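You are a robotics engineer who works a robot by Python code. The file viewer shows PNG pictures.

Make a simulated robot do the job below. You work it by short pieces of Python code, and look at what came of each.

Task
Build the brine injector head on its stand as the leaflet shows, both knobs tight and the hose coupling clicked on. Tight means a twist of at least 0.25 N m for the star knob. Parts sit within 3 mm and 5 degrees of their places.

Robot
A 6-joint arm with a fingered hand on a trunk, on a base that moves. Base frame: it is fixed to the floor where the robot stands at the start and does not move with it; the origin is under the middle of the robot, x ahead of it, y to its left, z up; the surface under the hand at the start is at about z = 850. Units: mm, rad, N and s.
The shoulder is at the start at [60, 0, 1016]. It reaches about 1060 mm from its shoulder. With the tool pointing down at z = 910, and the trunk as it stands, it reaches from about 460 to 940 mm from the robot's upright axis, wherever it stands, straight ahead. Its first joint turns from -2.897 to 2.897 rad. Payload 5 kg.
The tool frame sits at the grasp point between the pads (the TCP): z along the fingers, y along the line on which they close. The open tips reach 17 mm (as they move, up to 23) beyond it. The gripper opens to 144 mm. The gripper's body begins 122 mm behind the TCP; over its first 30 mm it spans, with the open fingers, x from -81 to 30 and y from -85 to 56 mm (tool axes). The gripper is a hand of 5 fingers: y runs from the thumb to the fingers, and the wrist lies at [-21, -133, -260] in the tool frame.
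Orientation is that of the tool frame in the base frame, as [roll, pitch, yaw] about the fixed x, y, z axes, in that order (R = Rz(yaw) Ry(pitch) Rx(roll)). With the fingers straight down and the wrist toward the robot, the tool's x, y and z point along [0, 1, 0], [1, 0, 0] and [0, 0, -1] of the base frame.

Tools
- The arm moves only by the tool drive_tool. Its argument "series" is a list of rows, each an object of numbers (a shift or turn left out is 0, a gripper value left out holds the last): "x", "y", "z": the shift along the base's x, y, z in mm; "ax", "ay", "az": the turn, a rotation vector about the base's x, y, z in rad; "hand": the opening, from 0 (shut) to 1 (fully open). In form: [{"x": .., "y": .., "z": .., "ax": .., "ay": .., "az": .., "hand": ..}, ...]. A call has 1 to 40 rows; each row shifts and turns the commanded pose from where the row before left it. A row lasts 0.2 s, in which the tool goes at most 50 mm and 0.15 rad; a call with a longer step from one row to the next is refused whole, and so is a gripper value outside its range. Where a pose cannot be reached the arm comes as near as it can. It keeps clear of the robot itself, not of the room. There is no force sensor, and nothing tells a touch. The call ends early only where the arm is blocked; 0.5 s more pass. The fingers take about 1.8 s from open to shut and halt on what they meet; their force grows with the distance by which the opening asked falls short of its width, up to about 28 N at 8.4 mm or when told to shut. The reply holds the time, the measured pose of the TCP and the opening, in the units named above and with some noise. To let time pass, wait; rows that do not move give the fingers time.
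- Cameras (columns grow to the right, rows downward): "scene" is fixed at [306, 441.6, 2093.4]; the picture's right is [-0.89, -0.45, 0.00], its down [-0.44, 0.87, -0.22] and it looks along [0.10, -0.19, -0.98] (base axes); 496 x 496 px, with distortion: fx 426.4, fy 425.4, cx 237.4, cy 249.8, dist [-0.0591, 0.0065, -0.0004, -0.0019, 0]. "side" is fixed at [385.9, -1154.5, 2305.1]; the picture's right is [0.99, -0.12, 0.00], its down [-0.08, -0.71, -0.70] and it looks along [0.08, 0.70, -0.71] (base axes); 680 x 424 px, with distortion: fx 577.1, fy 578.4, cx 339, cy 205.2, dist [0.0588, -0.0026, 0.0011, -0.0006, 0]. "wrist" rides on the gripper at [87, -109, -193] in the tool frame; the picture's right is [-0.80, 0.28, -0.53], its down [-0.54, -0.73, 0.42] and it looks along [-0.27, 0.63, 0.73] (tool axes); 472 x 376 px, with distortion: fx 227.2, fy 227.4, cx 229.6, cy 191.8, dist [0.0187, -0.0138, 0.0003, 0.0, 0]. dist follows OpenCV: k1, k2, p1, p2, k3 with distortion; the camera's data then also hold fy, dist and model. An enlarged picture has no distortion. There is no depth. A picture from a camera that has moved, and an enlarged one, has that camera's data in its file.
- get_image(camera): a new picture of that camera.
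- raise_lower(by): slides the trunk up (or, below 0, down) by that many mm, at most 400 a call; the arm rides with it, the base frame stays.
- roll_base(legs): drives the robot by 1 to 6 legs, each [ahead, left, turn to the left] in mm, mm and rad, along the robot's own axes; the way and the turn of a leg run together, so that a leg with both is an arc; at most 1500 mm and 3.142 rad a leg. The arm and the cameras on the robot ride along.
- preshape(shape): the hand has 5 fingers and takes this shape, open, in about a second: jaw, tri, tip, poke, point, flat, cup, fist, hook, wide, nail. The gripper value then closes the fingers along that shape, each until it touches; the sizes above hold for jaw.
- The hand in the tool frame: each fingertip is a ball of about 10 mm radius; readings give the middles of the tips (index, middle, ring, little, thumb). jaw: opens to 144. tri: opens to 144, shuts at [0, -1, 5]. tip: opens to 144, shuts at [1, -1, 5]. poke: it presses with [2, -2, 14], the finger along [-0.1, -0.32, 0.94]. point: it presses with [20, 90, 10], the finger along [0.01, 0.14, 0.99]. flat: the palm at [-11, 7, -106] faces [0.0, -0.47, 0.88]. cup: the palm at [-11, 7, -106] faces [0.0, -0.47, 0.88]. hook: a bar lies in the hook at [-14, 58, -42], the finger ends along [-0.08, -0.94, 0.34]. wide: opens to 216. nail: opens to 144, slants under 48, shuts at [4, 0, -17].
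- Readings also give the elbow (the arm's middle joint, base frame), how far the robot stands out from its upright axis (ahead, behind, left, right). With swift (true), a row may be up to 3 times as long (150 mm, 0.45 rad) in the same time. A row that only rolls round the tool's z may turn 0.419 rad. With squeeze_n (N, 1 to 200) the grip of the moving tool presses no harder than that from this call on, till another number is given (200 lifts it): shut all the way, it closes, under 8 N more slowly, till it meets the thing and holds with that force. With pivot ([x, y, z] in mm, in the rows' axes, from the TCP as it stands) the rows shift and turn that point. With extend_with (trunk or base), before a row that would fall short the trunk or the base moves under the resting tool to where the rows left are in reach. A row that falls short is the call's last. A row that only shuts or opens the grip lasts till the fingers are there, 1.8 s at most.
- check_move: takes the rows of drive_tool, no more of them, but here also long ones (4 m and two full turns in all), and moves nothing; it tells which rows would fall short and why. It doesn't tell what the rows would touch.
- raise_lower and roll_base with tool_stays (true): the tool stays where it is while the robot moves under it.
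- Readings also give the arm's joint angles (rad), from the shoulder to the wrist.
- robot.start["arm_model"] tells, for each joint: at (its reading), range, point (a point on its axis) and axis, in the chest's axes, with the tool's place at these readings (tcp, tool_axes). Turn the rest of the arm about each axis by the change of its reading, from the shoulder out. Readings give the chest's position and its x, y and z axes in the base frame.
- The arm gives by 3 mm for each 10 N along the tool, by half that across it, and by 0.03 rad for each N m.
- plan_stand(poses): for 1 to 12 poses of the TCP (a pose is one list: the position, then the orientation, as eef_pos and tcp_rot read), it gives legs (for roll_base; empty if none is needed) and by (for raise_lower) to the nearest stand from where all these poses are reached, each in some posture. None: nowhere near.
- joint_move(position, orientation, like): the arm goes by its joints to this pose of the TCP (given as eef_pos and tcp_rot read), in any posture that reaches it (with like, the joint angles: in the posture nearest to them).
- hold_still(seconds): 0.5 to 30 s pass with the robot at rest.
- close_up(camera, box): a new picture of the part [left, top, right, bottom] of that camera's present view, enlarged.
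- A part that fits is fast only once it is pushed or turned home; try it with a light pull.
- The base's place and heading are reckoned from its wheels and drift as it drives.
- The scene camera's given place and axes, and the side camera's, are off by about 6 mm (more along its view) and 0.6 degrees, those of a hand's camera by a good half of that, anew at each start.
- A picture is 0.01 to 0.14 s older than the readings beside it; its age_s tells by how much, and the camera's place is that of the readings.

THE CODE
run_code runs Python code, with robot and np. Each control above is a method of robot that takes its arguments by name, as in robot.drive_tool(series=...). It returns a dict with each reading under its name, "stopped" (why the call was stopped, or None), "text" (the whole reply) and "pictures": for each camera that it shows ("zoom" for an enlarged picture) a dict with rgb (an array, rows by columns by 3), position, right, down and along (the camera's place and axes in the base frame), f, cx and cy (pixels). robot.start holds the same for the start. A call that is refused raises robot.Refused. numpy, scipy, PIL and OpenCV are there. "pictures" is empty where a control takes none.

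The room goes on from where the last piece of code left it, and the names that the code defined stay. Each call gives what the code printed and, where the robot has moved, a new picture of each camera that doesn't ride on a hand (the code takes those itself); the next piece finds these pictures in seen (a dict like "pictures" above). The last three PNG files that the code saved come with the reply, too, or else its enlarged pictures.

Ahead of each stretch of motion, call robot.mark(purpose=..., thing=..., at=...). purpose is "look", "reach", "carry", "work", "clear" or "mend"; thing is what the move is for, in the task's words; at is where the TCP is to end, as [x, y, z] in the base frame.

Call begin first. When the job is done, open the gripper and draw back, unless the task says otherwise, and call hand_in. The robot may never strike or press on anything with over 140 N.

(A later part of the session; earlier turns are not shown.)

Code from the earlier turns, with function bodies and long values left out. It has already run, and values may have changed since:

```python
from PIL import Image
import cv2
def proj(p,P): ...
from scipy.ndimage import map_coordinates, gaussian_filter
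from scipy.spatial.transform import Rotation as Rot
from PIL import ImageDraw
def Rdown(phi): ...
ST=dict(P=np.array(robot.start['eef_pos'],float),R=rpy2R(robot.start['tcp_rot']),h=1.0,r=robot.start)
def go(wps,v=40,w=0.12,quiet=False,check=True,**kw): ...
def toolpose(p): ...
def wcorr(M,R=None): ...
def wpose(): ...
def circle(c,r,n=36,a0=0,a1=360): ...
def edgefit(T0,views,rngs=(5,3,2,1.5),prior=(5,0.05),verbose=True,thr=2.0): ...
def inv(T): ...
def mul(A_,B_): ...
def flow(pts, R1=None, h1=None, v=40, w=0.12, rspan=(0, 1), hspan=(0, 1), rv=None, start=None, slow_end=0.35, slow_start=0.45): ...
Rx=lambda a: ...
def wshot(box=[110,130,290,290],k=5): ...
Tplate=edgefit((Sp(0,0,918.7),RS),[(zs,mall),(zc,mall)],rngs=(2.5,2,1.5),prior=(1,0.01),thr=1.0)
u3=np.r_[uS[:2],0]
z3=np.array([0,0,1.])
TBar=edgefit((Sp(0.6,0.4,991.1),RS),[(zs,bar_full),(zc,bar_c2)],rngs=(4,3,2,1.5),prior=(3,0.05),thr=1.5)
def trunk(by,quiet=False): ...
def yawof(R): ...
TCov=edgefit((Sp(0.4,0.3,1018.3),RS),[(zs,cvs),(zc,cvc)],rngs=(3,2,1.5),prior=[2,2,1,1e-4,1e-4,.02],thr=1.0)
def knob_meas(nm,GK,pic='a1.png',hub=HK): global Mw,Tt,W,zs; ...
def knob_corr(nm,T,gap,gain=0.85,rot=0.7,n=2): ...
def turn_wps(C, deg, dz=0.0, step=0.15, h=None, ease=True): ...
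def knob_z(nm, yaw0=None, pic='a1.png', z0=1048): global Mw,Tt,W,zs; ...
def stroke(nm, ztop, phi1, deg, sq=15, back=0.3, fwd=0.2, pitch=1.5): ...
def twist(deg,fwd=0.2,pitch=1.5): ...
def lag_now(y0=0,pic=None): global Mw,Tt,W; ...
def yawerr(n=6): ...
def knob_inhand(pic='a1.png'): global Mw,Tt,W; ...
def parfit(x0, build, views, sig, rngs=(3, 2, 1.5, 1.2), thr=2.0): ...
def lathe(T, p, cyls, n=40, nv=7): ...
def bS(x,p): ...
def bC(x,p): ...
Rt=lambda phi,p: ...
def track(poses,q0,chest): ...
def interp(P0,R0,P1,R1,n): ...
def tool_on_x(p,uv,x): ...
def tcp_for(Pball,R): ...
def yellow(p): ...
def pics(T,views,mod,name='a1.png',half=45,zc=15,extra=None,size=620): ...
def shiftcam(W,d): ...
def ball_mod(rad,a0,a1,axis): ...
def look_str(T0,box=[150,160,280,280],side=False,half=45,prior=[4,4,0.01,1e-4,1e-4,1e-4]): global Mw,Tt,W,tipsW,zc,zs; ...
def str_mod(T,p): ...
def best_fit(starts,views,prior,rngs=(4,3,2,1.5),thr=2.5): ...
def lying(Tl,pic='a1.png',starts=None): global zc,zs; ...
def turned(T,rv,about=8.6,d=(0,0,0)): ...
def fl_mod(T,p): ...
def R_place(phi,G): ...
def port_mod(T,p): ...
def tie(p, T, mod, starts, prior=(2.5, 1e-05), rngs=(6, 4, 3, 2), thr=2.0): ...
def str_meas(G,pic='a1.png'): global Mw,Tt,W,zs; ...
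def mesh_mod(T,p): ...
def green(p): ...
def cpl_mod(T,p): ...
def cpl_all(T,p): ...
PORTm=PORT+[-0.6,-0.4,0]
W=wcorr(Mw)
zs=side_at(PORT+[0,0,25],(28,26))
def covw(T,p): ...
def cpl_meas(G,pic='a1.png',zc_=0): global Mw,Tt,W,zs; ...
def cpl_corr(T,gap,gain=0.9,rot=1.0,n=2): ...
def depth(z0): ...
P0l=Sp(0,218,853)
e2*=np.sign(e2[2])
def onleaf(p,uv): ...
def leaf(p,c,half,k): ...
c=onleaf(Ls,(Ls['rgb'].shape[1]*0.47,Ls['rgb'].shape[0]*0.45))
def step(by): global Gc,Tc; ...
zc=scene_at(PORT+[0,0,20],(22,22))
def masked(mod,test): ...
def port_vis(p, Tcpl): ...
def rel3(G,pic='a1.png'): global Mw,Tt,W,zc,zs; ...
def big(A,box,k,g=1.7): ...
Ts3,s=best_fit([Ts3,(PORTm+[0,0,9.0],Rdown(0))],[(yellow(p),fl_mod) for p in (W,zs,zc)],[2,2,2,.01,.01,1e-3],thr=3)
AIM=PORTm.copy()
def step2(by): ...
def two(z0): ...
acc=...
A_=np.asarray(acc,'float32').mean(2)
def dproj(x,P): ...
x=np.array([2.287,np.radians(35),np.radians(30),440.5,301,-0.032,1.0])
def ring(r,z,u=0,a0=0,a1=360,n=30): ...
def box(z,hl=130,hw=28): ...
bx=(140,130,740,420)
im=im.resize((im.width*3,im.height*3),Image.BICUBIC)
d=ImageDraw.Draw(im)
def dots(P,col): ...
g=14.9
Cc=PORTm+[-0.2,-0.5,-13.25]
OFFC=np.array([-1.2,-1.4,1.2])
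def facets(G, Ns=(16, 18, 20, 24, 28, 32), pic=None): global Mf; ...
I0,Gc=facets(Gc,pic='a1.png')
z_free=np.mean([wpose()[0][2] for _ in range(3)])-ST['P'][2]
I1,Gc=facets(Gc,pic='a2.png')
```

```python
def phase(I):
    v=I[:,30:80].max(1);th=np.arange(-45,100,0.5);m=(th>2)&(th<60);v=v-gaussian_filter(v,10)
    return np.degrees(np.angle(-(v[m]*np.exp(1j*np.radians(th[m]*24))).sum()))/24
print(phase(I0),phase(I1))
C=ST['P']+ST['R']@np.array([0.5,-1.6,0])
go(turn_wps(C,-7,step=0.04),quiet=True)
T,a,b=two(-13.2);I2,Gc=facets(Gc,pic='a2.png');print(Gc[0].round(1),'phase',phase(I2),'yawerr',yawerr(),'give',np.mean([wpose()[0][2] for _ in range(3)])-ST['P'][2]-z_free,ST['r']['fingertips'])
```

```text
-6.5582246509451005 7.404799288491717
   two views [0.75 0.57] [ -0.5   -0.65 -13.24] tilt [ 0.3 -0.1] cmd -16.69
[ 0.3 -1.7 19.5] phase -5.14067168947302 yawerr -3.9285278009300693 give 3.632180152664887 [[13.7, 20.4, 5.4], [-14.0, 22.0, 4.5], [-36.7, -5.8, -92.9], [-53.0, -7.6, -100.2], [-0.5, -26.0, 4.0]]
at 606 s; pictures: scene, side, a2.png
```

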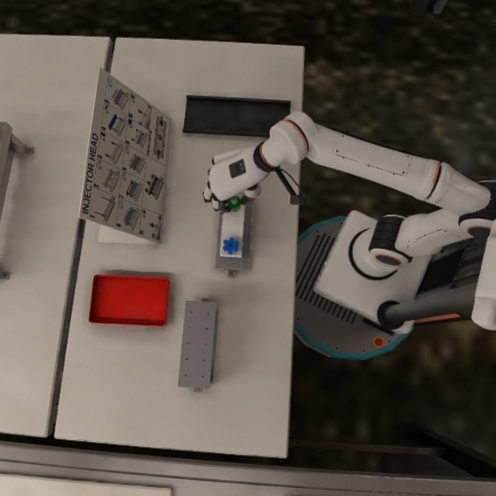

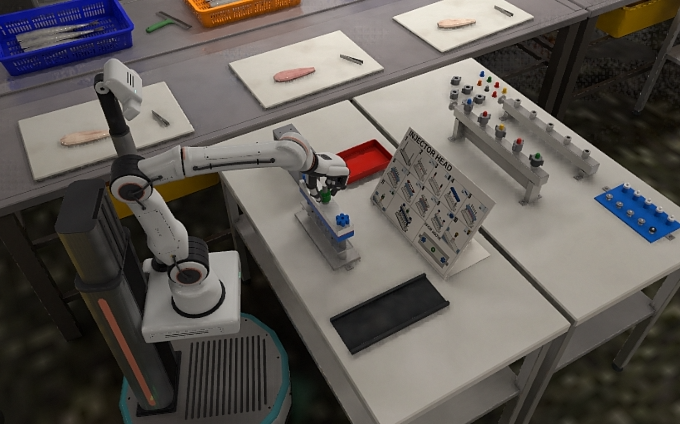

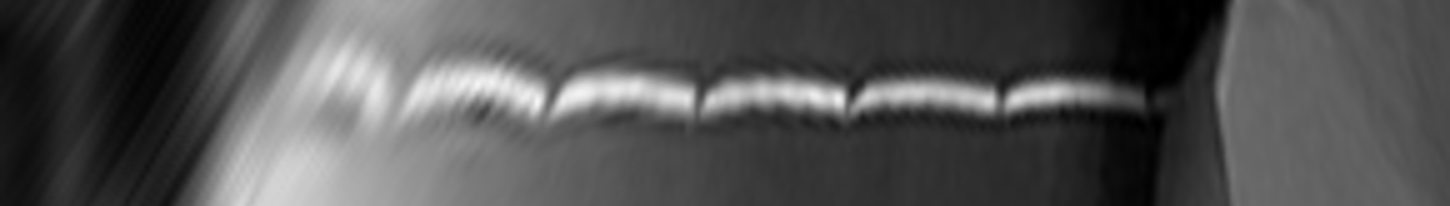

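```python
robot.mark(purpose='work',thing='press and turn the hose coupling home',at=ST['P'].tolist())
for deg in (-42,-63):
    C=ST['P']+ST['R']@np.array([0.4,-1.6,0])
    go(turn_wps(C,deg,step=0.12),quiet=True)
    I2,Gc=facets(Gc,pic='a2.png' if deg==-42 else 'a3.png');ye=yawerr()
    print(round(yawof(ST['R'])),Gc[0].round(1),'phase',round(phase(I2),1),'yawerr',round(ye,1),'give',round(np.mean([wpose()[0][2] for _ in range(3)])-ST['P'][2]-z_free,2),[ST['r']['fingertips'][k] for k in (0,1,4)],(ST['mP']-ST['P']).round(1))
    if ye>3: break
T,a,b=two(-13.2);pics(T,[a,b],cpl_all,half=40,zc=20,size=600)
```

```text
-4 [ 0.7 -2.  19.5] phase -6.3 yawerr -3.6 give 3.6 [[13.7, 20.4, 5.4], [-14.0, 22.0, 4.5], [-0.7, -24.6, 4.4]] [ 0.4 -3.1  0.9]
-67 [ 2.  -2.8 18.7] phase -0.2 yawerr 2.3 give 2.16 [[13.7, 20.4, 5.4], [-12.6, 21.5, 4.6], [0.4, -26.1, 4.5]] [ 0.1 -1.7 -0.1]
   two views [0.37 0.17] [ -0.48  -0.14 -14.26] tilt [-0.   0.1] cmd -16.69
at 610 s; pictures: scene, side, a2.png, a3.png, a1.png
```

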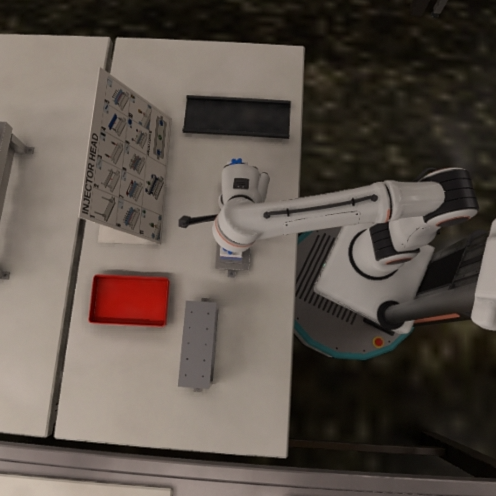

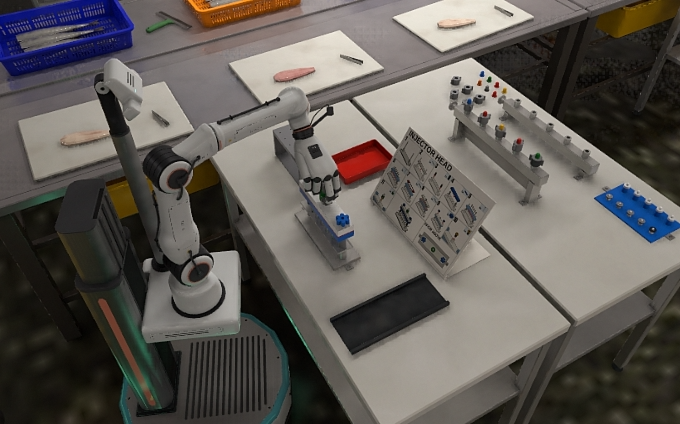

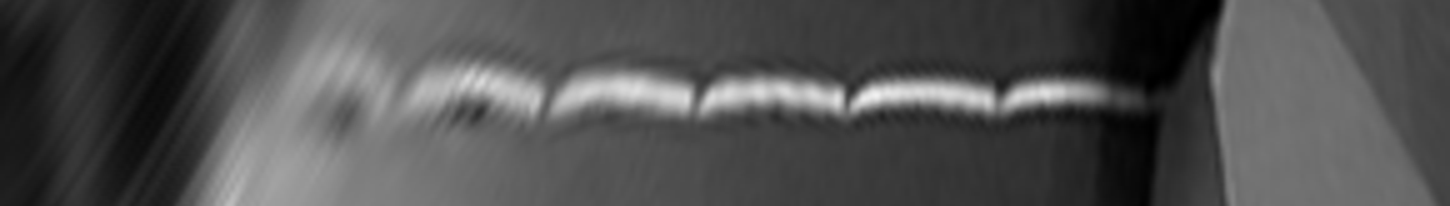

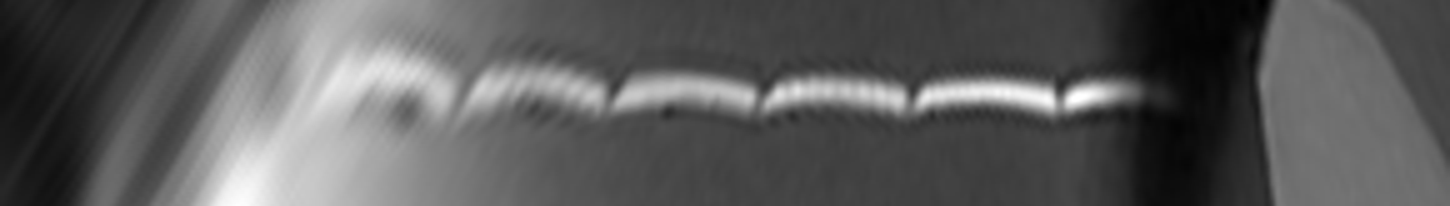

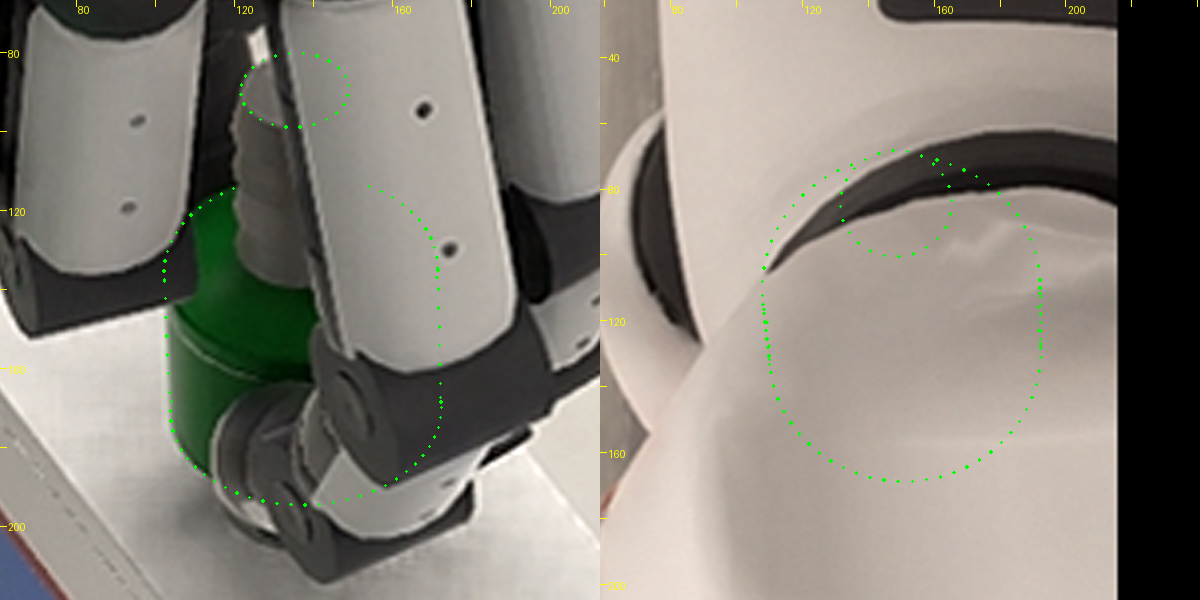

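```python
C=ST['P']+ST['R']@np.array([1.5,-2.2,0])
go(turn_wps(C,-7,step=0.04),quiet=True)
I3,Gc=facets(Gc,pic='a2.png');ye=yawerr()
print(round(yawof(ST['R'])),Gc[0].round(1),'phase',round(phase(I3),1),'yawerr',round(ye,1),'give',round(np.mean([wpose()[0][2] for _ in range(3)])-ST['P'][2]-z_free,2),[ST['r']['fingertips'][k] for k in (0,1,4)],(ST['mP']-ST['P']).round(1))
Mw=wshot([130,160,280,310],6);W=wcorr(Mw);pics(mul(toolpose(W),Gc),[W],cpl_all,half=55,zc=10,size=800)
```

```text
-74 [ 1.9 -3.  18.4] phase -0.9 yawerr -1.5 give 1.54 [[13.7, 20.4, 5.4], [-12.6, 21.5, 4.6], [0.4, -26.1, 4.5]] [ 0.4 -2.3 -0.4]
at 612 s; pictures: scene, side, a2.png, a1.png
```

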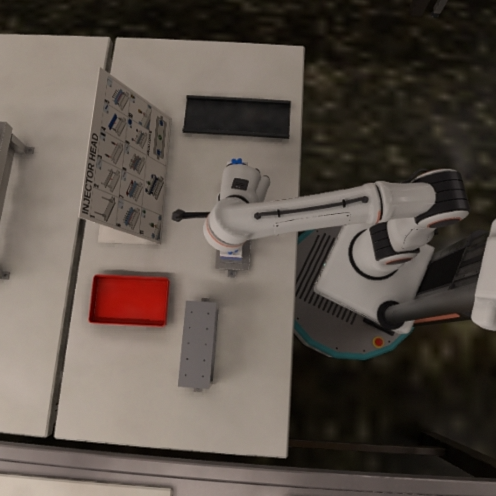

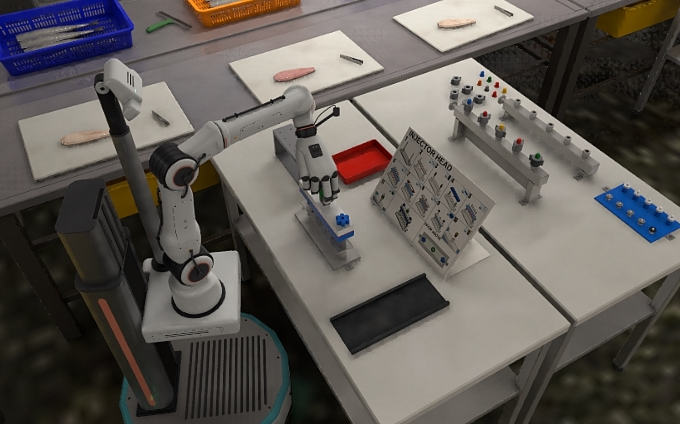

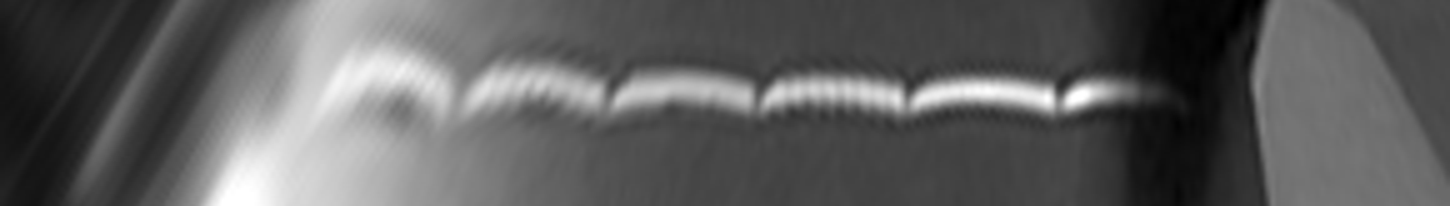

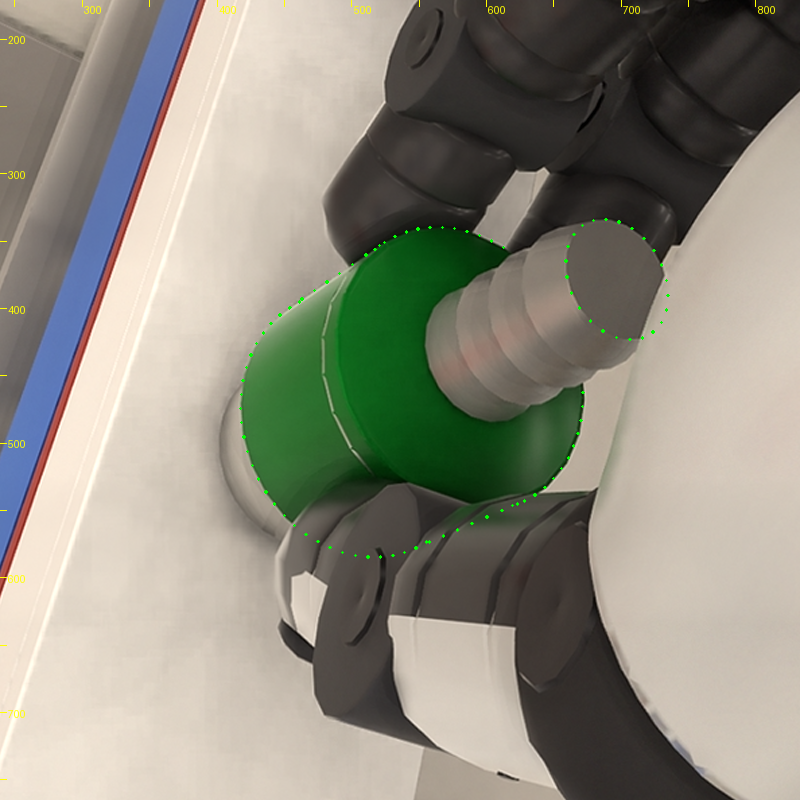

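```python
def gap_w(G,pic=None):
    # height of the coupling over the cover, from the port's foot and the coupling in the wrist view
    Mw=wshot([150,170,270,280],6);p=wcorr(Mw);Tt=toolpose(p)
    T=edgefit(mul(Tt,G),[(p,cpl_all)],rngs=(10,6,3,2),prior=[3,3,0.5,.01,.01,1e-4],thr=2,verbose=False)
    o=p['position']-T[0];a0=np.arctan2(o[1],o[0]);th=a0+np.radians(np.linspace(-35,35,21));gs=np.arange(12,24,0.05)
    Pw=T[0]+12.95*np.stack([np.cos(th),np.sin(th),0*th],1)[:,None]-gs[None,:,None]*z3
    uv=proj(p,Pw.reshape(-1,3)).reshape(len(th),len(gs),2).astype('float32');I=cv2.remap(np.asarray(p['rgb'],'float32').mean(2),uv[...,0],uv[...,1],cv2.INTER_CUBIC).mean(0)
    g=gs[np.argmin(gaussian_filter(I,3)-gaussian_filter(I,25))]
    print('   gap',round(g,2),'in hand',mul(inv(Tt),T)[0].round(1),'read z-cmd',round(Tt[0][2]-ST['P'][2],2),'cmd z',round(ST['P'][2],1))
    if pic: pics(T,[p],cpl_all,name=pic,half=40,zc=5,size=600,extra=T[0]+circle((0,0,-g),12.95,40)[0])
    return g
g0=gap_w(Gc,'a1.png')
robot.mark(purpose='work',thing='light pull on the hose coupling',at=(ST['P']+[0,0,5]).tolist())
for i in range(3):
    trunk(1.6,quiet=True);g=gap_w(Gc,'a2.png')
```

```text
gap 16.65 in hand [ 1.8 -2.9 18.6] read z-cmd -0.08 cmd z 1051.3
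   gap 16.8 in hand [ 1.9 -2.9 18.8] read z-cmd -0.29 cmd z 1052.9
   gap 16.85 in hand [ 2.1 -3.  19. ] read z-cmd -1.28 cmd z 1054.5
   gap 17.8 in hand [ 2.  -3.1 19.2] read z-cmd -1.4 cmd z 1056.1
at 613 s; pictures: scene, side, a1.png, a2.png
```

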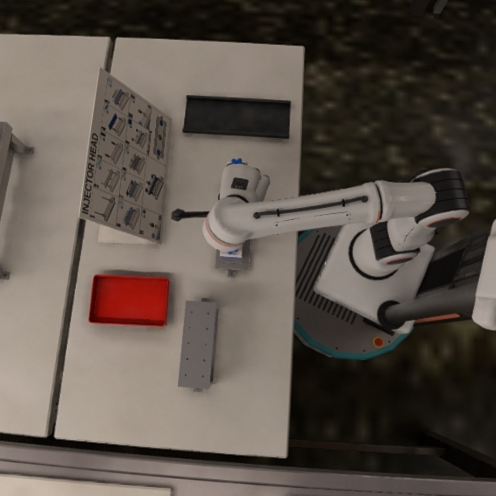

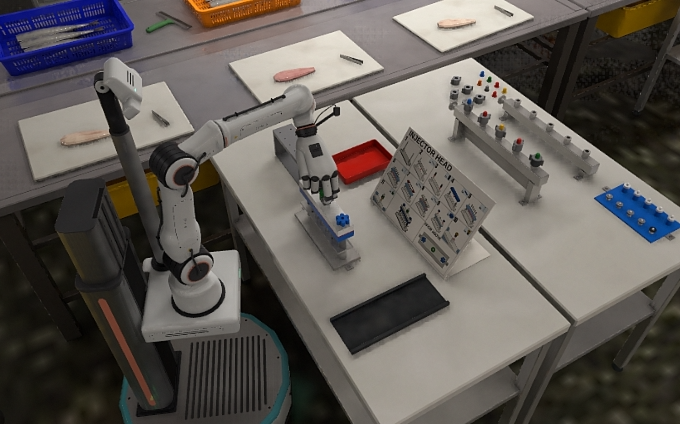

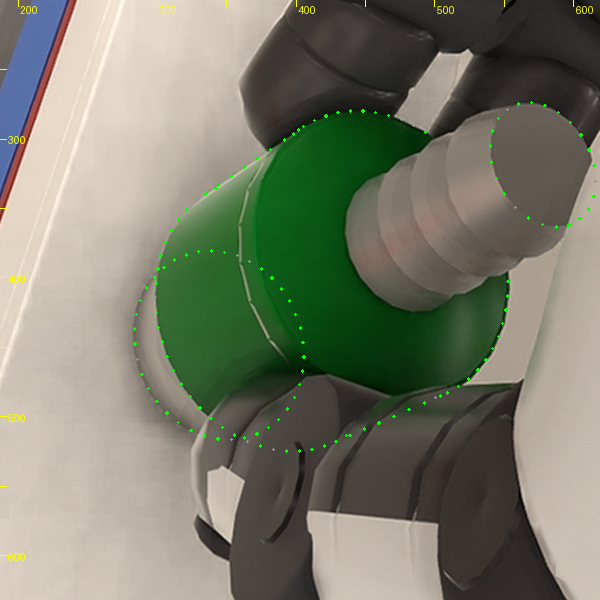

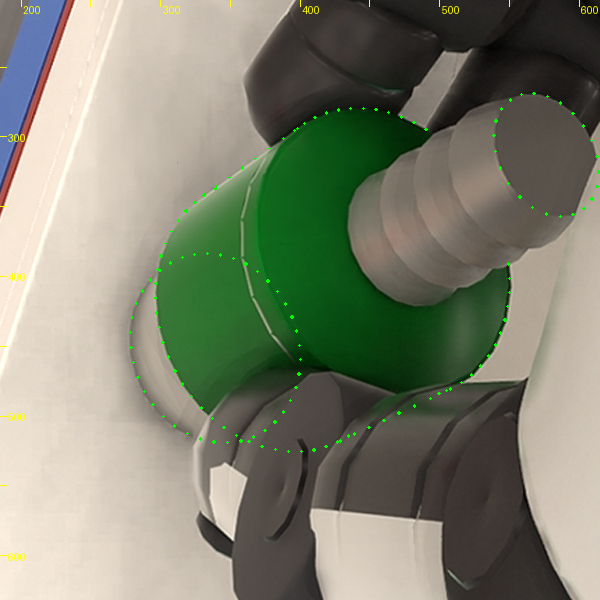

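```python
for i in range(2):
    trunk(1.5,quiet=True);g=gap_w(Gc,'a2.png')
    if g>19.0: break
```

```text
gap 19.6 in hand [ 2.1 -3.1 19.1] read z-cmd -2.37 cmd z 1057.6
at 614 s; pictures: scene, side, a2.png
```

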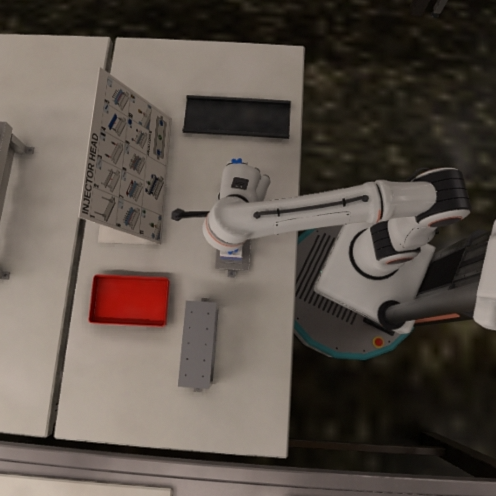

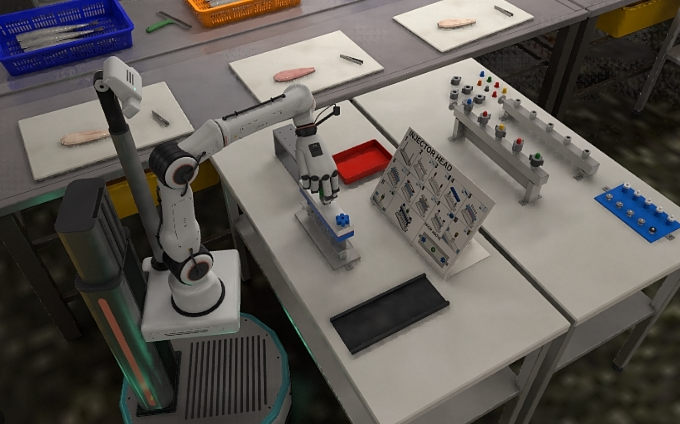

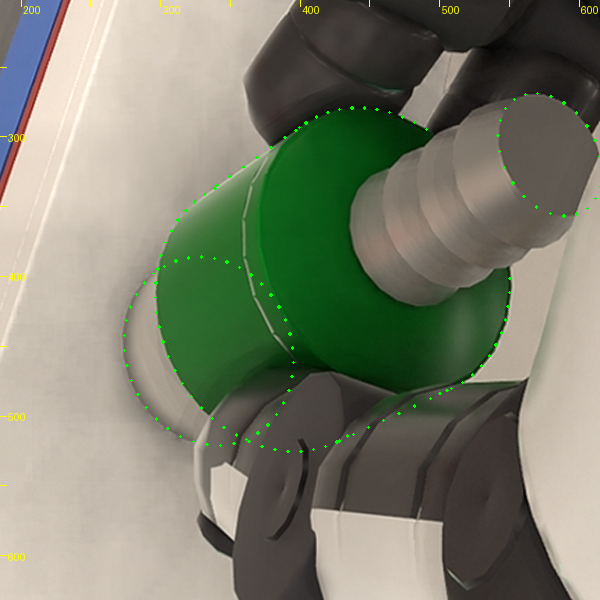

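```python
Wf=robot.get_image(camera='wrist')['pictures']['wrist'];Image.fromarray(np.asarray(Wf['rgb'],'uint8')).resize((944,752)).save('a2.png')
cw=P0l+c[0]*-u3+c[1]*e2;print(proj(Wf,cw))
Lw=wcorr(wshot([0,60,110,230],6))
A=leaf(Lw,c+[-10,-10],(45,36),16);Image.fromarray(np.clip(A*1.3,0,255).astype('uint8')).save('a1.png')
```

```text
[[ 25.42 126.13]]
at 614 s; pictures: a2.png, a1.png
```

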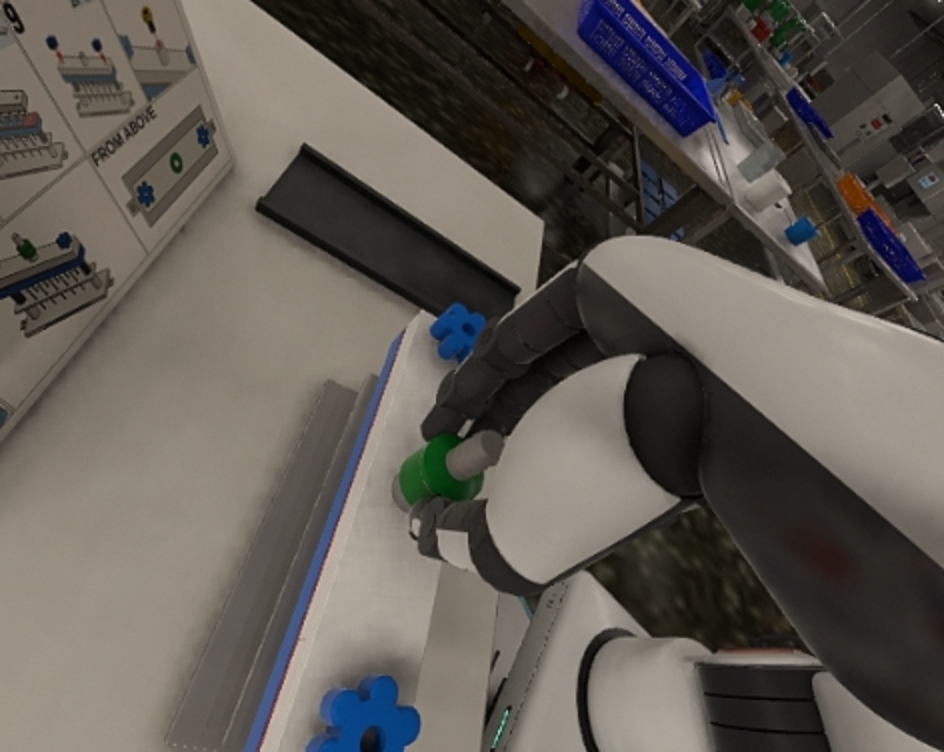

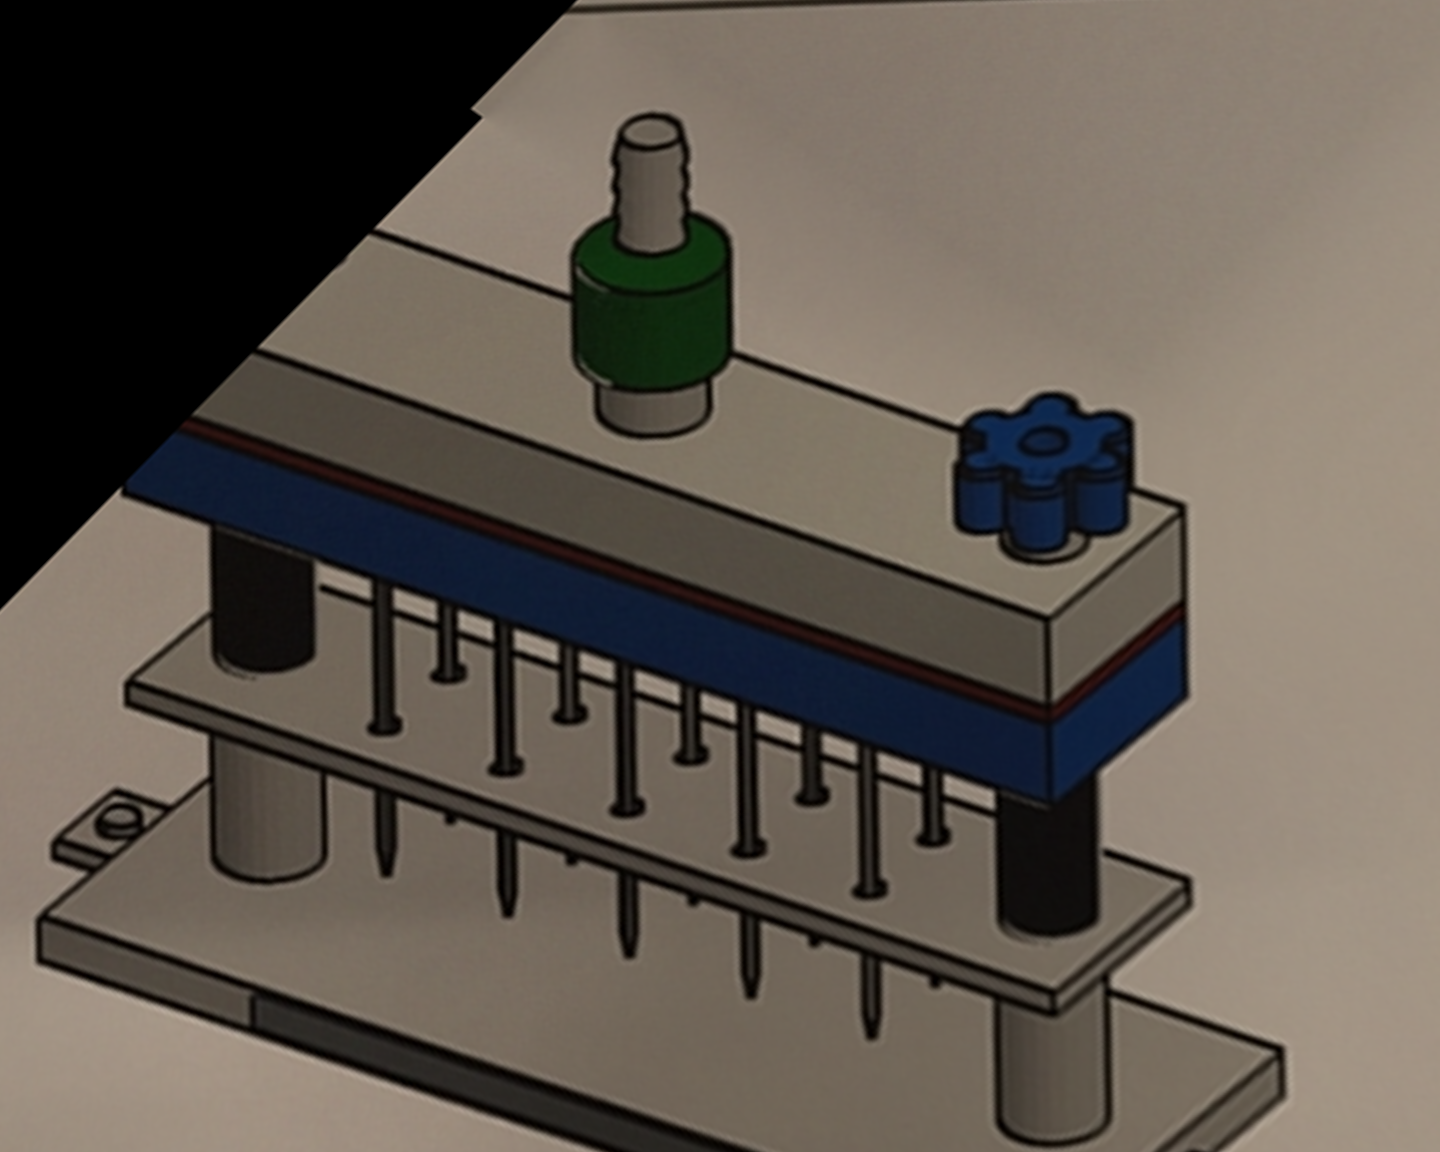

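```python
robot.mark(purpose='work',thing='hose coupling, lifted well clear to press it home again',at=(ST['P']+[0,0,125]).tolist())
go([dict(h=0,n=1)],squeeze_n=14,quiet=True)
trunk(35.0,quiet=True)
I3,Gc=facets(Gc);print(Gc[0].round(1),np.degrees(Gc[1][:2,2]).round(1))
R4=Rdown(45);a=R4@Gc[1][:,2];R4=Rot.from_rotvec(np.cross(a,[0,0,1.])).as_matrix()@R4
P4=PORTm+[0,0,22]-R4@Gc[0]-np.array([-0.8,-2.2,1.0]);P0=ST['P'].copy();print(P0,P4)
top=0.5*(P0+P4)+[0,0,95]
wp=flow([top-[0,0,25],top],R1=Rdown(-5),v=22,w=0.14,rspan=(0.0,1));go(wp)
robot.mark(purpose='carry',thing='hose coupling onto the port',at=(P4-[0,0,35]).tolist())
wp=flow([0.5*(top+P4),P4],R1=R4,v=18,w=0.14,rspan=(0.0,0.85));go(wp)
I3,Gc=facets(Gc);Tc,Gc=rel3(Gc)
Ts3,s=best_fit([Ts3,(PORTm+[0,0,9.0],Rdown(0))],[(yellow(p),fl_mod) for p in (W,zs,zc)],[2,2,2,.01,.01,1e-3],thr=3);print('strainer',s,(Ts3[0]-PORTm).round(2),Ts3[1][:,2].round(3))
```

```text
[ 1.4 -2.8 19. ] [0.6 1.4]
[ 485.88  134.38 1092.6 ] [ 489.56  137.59 1086.79]
check: every row is in reach
fingertips at the last pose, as now bent (base frame): [[509.0, 143.0, 1177.0], [509.0, 118.0, 1178.0], [479.0, 98.0, 1276.0], [475.0, 81.0, 1283.0], [461.0, 134.0, 1179.0]]
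t 618.4 stopped None P [ 489.7  132.1 1184. ] err [ 1.98 -3.88 -0.69] rot err mrad [-1.32 -3.49 -5.53] w 24.8
  tips [[13.7, 20.4, 5.4], [-12.3, 20.5, 4.6], [-35.4, -6.2, -92.3], [-52.0, -7.5, -100.3], [0.6, -27.0, 3.7]] q [-0.396, -0.339, 0.0, 1.74, -0.705, 1.381, 0.134] chest [-0.3, 0.2, 990.5]
check: every row is in reach
fingertips at the last pose, as now bent (base frame): [[495.0, 157.0, 1080.0], [513.0, 140.0, 1081.0], [509.0, 102.0, 1178.0], [520.0, 89.0, 1184.0], [471.0, 115.0, 1080.0]]
t 620.6 stopped None P [ 491.2  133.5 1086.1] err [ 1.64 -4.09 -0.69] rot err mrad [ 4.5  -4.61 -4.38] w 26.0
  tips [[13.7, 20.4, 5.4], [-12.3, 20.5, 4.6], [-35.4, -6.2, -92.3], [-52.0, -7.5, -100.3], [0.6, -27.0, 3.7]] q [-0.049, -0.293, 0.0, 1.957, 0.197, 1.19, -1.23] chest [-0.2, 0.2, 990.5]
tie [ 1.74  0.49 -2.14] [0.87] 107; tie [-0.04  0.22  0.62] [0.97] 118; tie [-0.56  0.76 -0.01] [0.87] 60; 
 [0.71 0.79 0.71] rim-port xyz [ 0.61  0.4  19.28] tilt [ 0.1 -0.4] in hand [ 1.8 -3.1 19.3]
strainer [0.19 0.38 0.15] [-0.45 -1.01  9.22] [ 0.01  0.   -1.  ]
at 621 s; pictures: scene, side, a1.png
```

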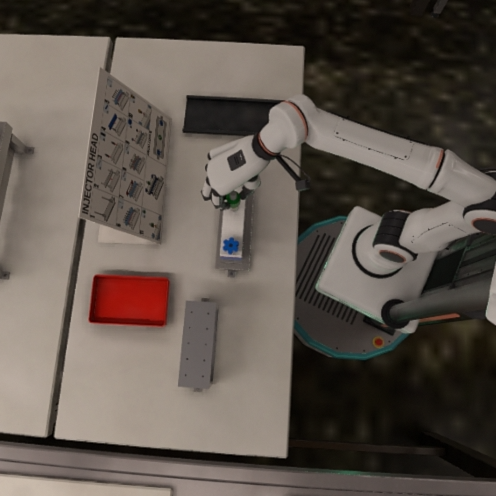

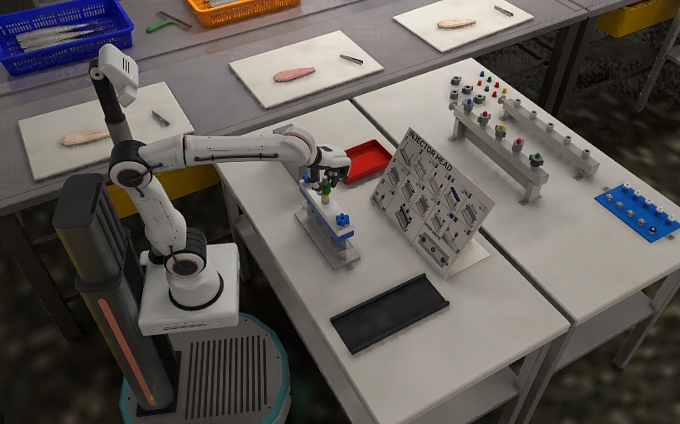

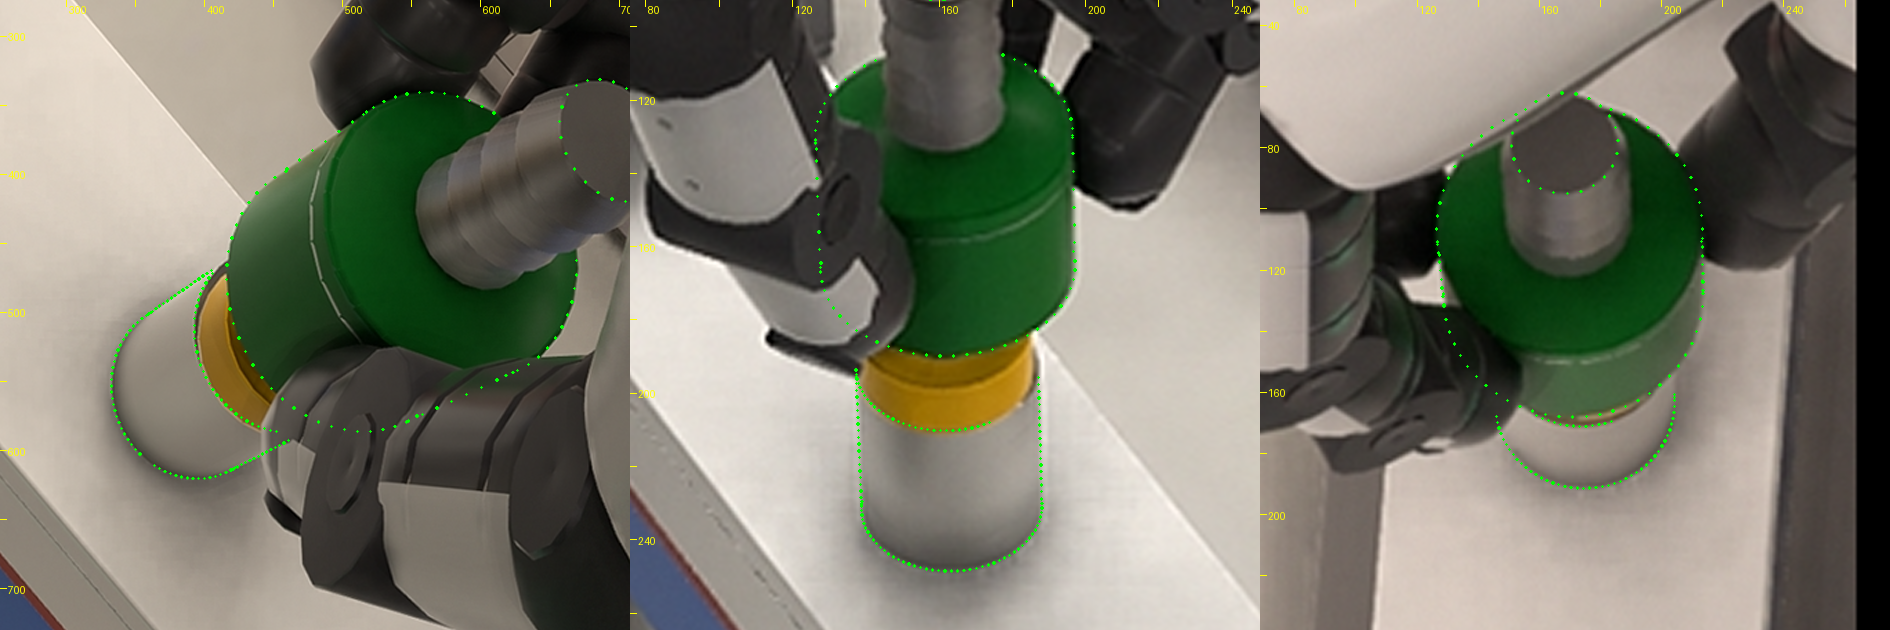

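```python
import inspect
Tc,Gc=rel3(Gc)
print(AIM,PORTm)
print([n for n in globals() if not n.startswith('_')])
```

```text
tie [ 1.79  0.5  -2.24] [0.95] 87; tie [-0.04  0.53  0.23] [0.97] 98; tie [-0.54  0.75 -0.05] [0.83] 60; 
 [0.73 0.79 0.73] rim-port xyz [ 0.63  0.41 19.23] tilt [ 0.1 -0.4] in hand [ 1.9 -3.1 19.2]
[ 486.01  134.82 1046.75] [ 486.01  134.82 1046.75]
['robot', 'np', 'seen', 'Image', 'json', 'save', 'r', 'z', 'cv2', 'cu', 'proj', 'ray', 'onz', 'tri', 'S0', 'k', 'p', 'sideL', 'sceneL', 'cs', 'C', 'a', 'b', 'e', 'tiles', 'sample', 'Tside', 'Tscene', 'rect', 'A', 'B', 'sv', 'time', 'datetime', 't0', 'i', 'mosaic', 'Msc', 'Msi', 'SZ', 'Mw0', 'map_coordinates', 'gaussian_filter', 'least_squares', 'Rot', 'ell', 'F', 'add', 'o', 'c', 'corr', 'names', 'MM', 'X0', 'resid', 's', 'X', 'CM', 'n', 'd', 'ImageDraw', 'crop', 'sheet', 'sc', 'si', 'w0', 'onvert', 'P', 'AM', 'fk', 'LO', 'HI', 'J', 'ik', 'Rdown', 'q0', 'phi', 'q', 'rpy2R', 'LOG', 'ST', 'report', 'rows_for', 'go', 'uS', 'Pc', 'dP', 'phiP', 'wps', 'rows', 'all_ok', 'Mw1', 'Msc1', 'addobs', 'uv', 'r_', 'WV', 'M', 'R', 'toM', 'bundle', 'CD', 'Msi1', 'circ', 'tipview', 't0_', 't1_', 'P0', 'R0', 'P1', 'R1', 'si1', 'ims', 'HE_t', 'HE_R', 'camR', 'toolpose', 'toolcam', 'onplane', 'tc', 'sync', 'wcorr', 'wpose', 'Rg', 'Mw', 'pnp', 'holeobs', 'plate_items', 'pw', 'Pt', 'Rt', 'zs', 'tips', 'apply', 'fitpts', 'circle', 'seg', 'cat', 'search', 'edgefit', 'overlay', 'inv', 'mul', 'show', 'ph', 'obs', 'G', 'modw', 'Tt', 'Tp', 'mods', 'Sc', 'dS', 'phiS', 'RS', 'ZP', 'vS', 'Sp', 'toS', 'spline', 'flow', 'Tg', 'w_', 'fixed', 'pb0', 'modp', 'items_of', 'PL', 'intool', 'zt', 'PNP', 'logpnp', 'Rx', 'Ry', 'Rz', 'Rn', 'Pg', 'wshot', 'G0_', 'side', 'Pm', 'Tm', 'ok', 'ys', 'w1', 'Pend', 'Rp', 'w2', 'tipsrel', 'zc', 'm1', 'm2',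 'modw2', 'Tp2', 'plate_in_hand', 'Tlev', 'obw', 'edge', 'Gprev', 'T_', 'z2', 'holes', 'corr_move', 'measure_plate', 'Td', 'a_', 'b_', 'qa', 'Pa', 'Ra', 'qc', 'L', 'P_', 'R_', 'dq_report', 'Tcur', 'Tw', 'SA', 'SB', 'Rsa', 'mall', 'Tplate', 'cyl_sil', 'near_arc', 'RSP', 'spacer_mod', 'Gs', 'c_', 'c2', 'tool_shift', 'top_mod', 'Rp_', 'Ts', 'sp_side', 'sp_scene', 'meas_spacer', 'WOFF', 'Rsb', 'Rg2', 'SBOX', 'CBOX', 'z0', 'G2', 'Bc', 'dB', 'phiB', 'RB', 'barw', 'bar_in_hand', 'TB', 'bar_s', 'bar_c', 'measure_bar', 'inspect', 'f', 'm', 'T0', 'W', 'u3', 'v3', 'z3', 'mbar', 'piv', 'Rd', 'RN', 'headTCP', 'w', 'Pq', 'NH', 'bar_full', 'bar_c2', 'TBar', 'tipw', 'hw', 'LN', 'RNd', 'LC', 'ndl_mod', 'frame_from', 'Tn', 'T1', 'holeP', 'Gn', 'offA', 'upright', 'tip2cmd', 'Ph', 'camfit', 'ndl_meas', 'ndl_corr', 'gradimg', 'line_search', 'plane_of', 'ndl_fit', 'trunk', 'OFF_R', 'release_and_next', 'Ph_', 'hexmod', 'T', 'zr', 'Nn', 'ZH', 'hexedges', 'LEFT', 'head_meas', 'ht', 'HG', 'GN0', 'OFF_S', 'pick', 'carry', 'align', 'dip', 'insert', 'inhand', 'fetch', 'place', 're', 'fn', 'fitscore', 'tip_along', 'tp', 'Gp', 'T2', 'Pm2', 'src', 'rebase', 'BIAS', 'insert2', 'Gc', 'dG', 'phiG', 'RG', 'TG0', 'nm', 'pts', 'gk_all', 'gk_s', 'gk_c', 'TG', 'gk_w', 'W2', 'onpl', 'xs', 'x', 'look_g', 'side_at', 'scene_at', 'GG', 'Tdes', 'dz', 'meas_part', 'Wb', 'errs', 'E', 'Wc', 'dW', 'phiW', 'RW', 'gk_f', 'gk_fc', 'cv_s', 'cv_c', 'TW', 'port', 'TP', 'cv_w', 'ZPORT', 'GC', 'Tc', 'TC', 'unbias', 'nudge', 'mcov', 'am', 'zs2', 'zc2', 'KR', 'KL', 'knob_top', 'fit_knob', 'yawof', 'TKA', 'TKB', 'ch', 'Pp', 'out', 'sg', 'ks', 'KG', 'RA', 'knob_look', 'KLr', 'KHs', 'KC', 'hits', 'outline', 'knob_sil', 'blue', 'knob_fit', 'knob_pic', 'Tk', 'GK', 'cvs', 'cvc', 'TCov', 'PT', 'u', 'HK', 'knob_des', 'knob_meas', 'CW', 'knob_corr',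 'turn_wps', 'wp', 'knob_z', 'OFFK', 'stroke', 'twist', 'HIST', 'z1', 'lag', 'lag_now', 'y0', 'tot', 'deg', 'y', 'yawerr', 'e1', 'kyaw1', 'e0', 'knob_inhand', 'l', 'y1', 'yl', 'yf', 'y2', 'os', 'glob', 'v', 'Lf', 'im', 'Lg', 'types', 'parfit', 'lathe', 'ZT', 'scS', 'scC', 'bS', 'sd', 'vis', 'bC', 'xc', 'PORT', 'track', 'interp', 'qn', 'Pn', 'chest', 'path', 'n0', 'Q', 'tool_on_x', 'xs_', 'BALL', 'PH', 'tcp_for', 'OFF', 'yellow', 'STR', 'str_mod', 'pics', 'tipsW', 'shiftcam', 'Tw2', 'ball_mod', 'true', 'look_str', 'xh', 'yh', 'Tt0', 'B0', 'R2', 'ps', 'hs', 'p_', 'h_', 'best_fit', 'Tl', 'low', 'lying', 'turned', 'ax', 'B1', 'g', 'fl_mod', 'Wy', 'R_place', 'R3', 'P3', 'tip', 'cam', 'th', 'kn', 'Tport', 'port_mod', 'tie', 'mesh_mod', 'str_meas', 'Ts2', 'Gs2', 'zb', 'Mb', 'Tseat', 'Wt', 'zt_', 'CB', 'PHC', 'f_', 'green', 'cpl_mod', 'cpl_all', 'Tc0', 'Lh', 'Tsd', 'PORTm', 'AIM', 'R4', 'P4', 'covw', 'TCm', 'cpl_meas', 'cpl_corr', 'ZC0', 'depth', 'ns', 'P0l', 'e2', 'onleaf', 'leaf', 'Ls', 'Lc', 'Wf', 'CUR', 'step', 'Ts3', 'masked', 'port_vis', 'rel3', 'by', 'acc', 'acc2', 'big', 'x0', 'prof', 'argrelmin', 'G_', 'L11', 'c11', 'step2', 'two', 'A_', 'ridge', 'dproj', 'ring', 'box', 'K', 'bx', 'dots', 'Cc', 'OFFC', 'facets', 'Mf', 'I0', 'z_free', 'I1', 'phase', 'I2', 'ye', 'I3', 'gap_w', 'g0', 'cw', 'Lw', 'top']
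at 621 s; pictures: a1.png
```

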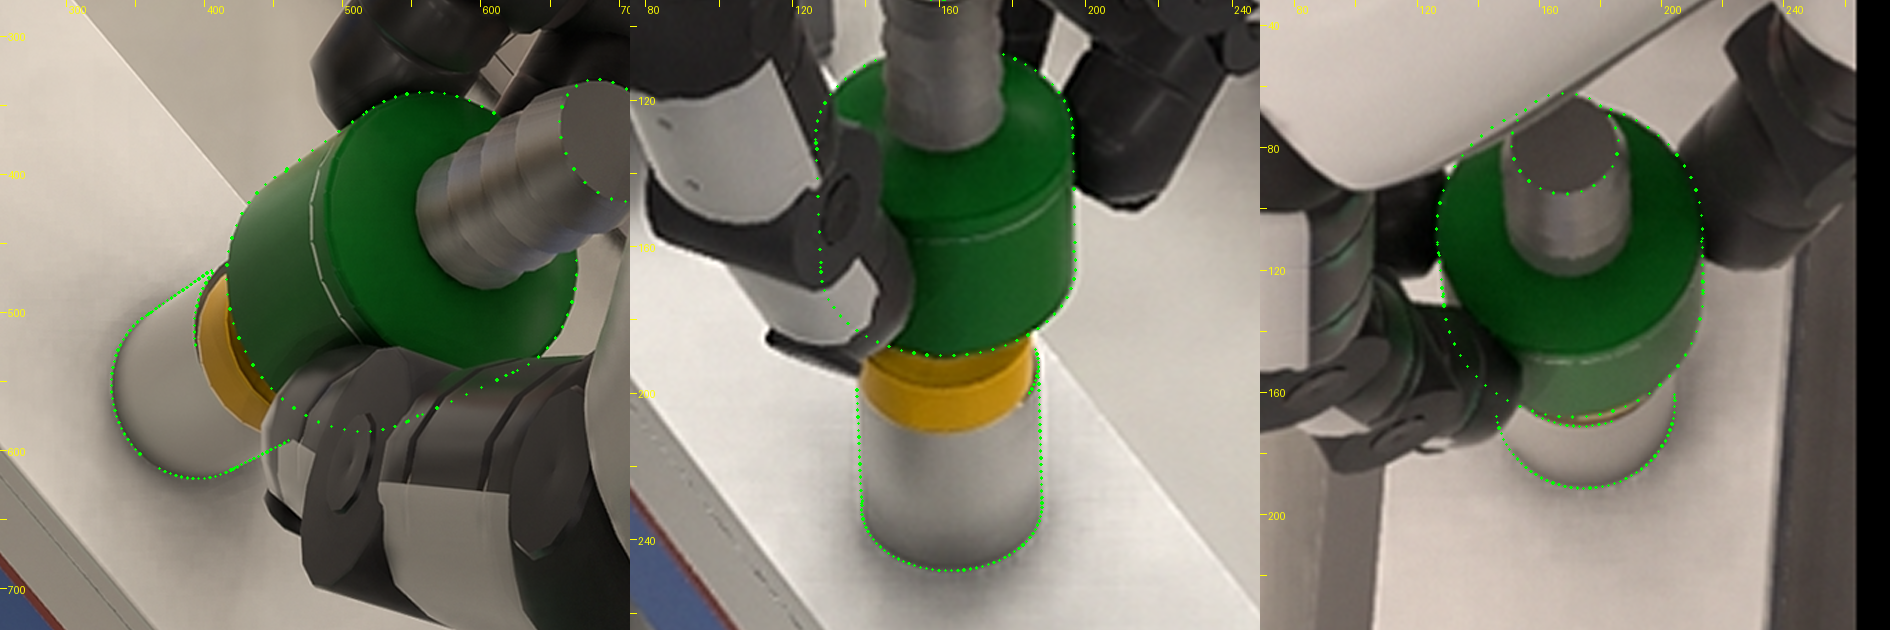

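```python
sc=robot.get_image(camera='scene')['pictures']['scene'];si=robot.get_image(camera='side')['pictures']['side']
Image.fromarray(np.hstack([np.pad(sc['rgb'],((0,0),(0,0),(0,0))),np.pad(si['rgb'],((0,72),(0,0),(0,0)))])).resize((1764,744),Image.LANCZOS).save('a1.png')
for n in ('Lw','L11','Ls','Lc','Lf','Lg','leaf'):
    v=globals()[n];print(n,type(v),getattr(v,'shape',None), list(v.keys()) if isinstance(v,dict) else '')
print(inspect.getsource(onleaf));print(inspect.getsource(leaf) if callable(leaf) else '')
```

```text
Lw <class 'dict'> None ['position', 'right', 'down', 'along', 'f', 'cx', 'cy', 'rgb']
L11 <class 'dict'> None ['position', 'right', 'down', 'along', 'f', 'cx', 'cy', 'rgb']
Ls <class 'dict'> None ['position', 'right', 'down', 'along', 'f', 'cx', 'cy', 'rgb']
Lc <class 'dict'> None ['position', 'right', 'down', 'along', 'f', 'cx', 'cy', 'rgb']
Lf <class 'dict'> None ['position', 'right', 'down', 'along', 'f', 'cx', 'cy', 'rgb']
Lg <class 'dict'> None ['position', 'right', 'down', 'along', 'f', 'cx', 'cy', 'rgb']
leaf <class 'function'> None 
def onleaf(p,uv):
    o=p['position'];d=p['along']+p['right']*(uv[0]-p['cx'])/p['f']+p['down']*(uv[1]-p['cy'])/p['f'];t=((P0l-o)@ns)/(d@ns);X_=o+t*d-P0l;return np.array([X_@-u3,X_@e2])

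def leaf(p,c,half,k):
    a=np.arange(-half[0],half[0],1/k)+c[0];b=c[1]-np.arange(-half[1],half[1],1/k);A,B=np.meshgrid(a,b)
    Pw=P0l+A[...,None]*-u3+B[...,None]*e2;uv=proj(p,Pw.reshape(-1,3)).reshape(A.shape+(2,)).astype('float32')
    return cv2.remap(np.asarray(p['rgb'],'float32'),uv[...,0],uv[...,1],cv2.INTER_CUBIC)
at 621 s; pictures: a1.png
```

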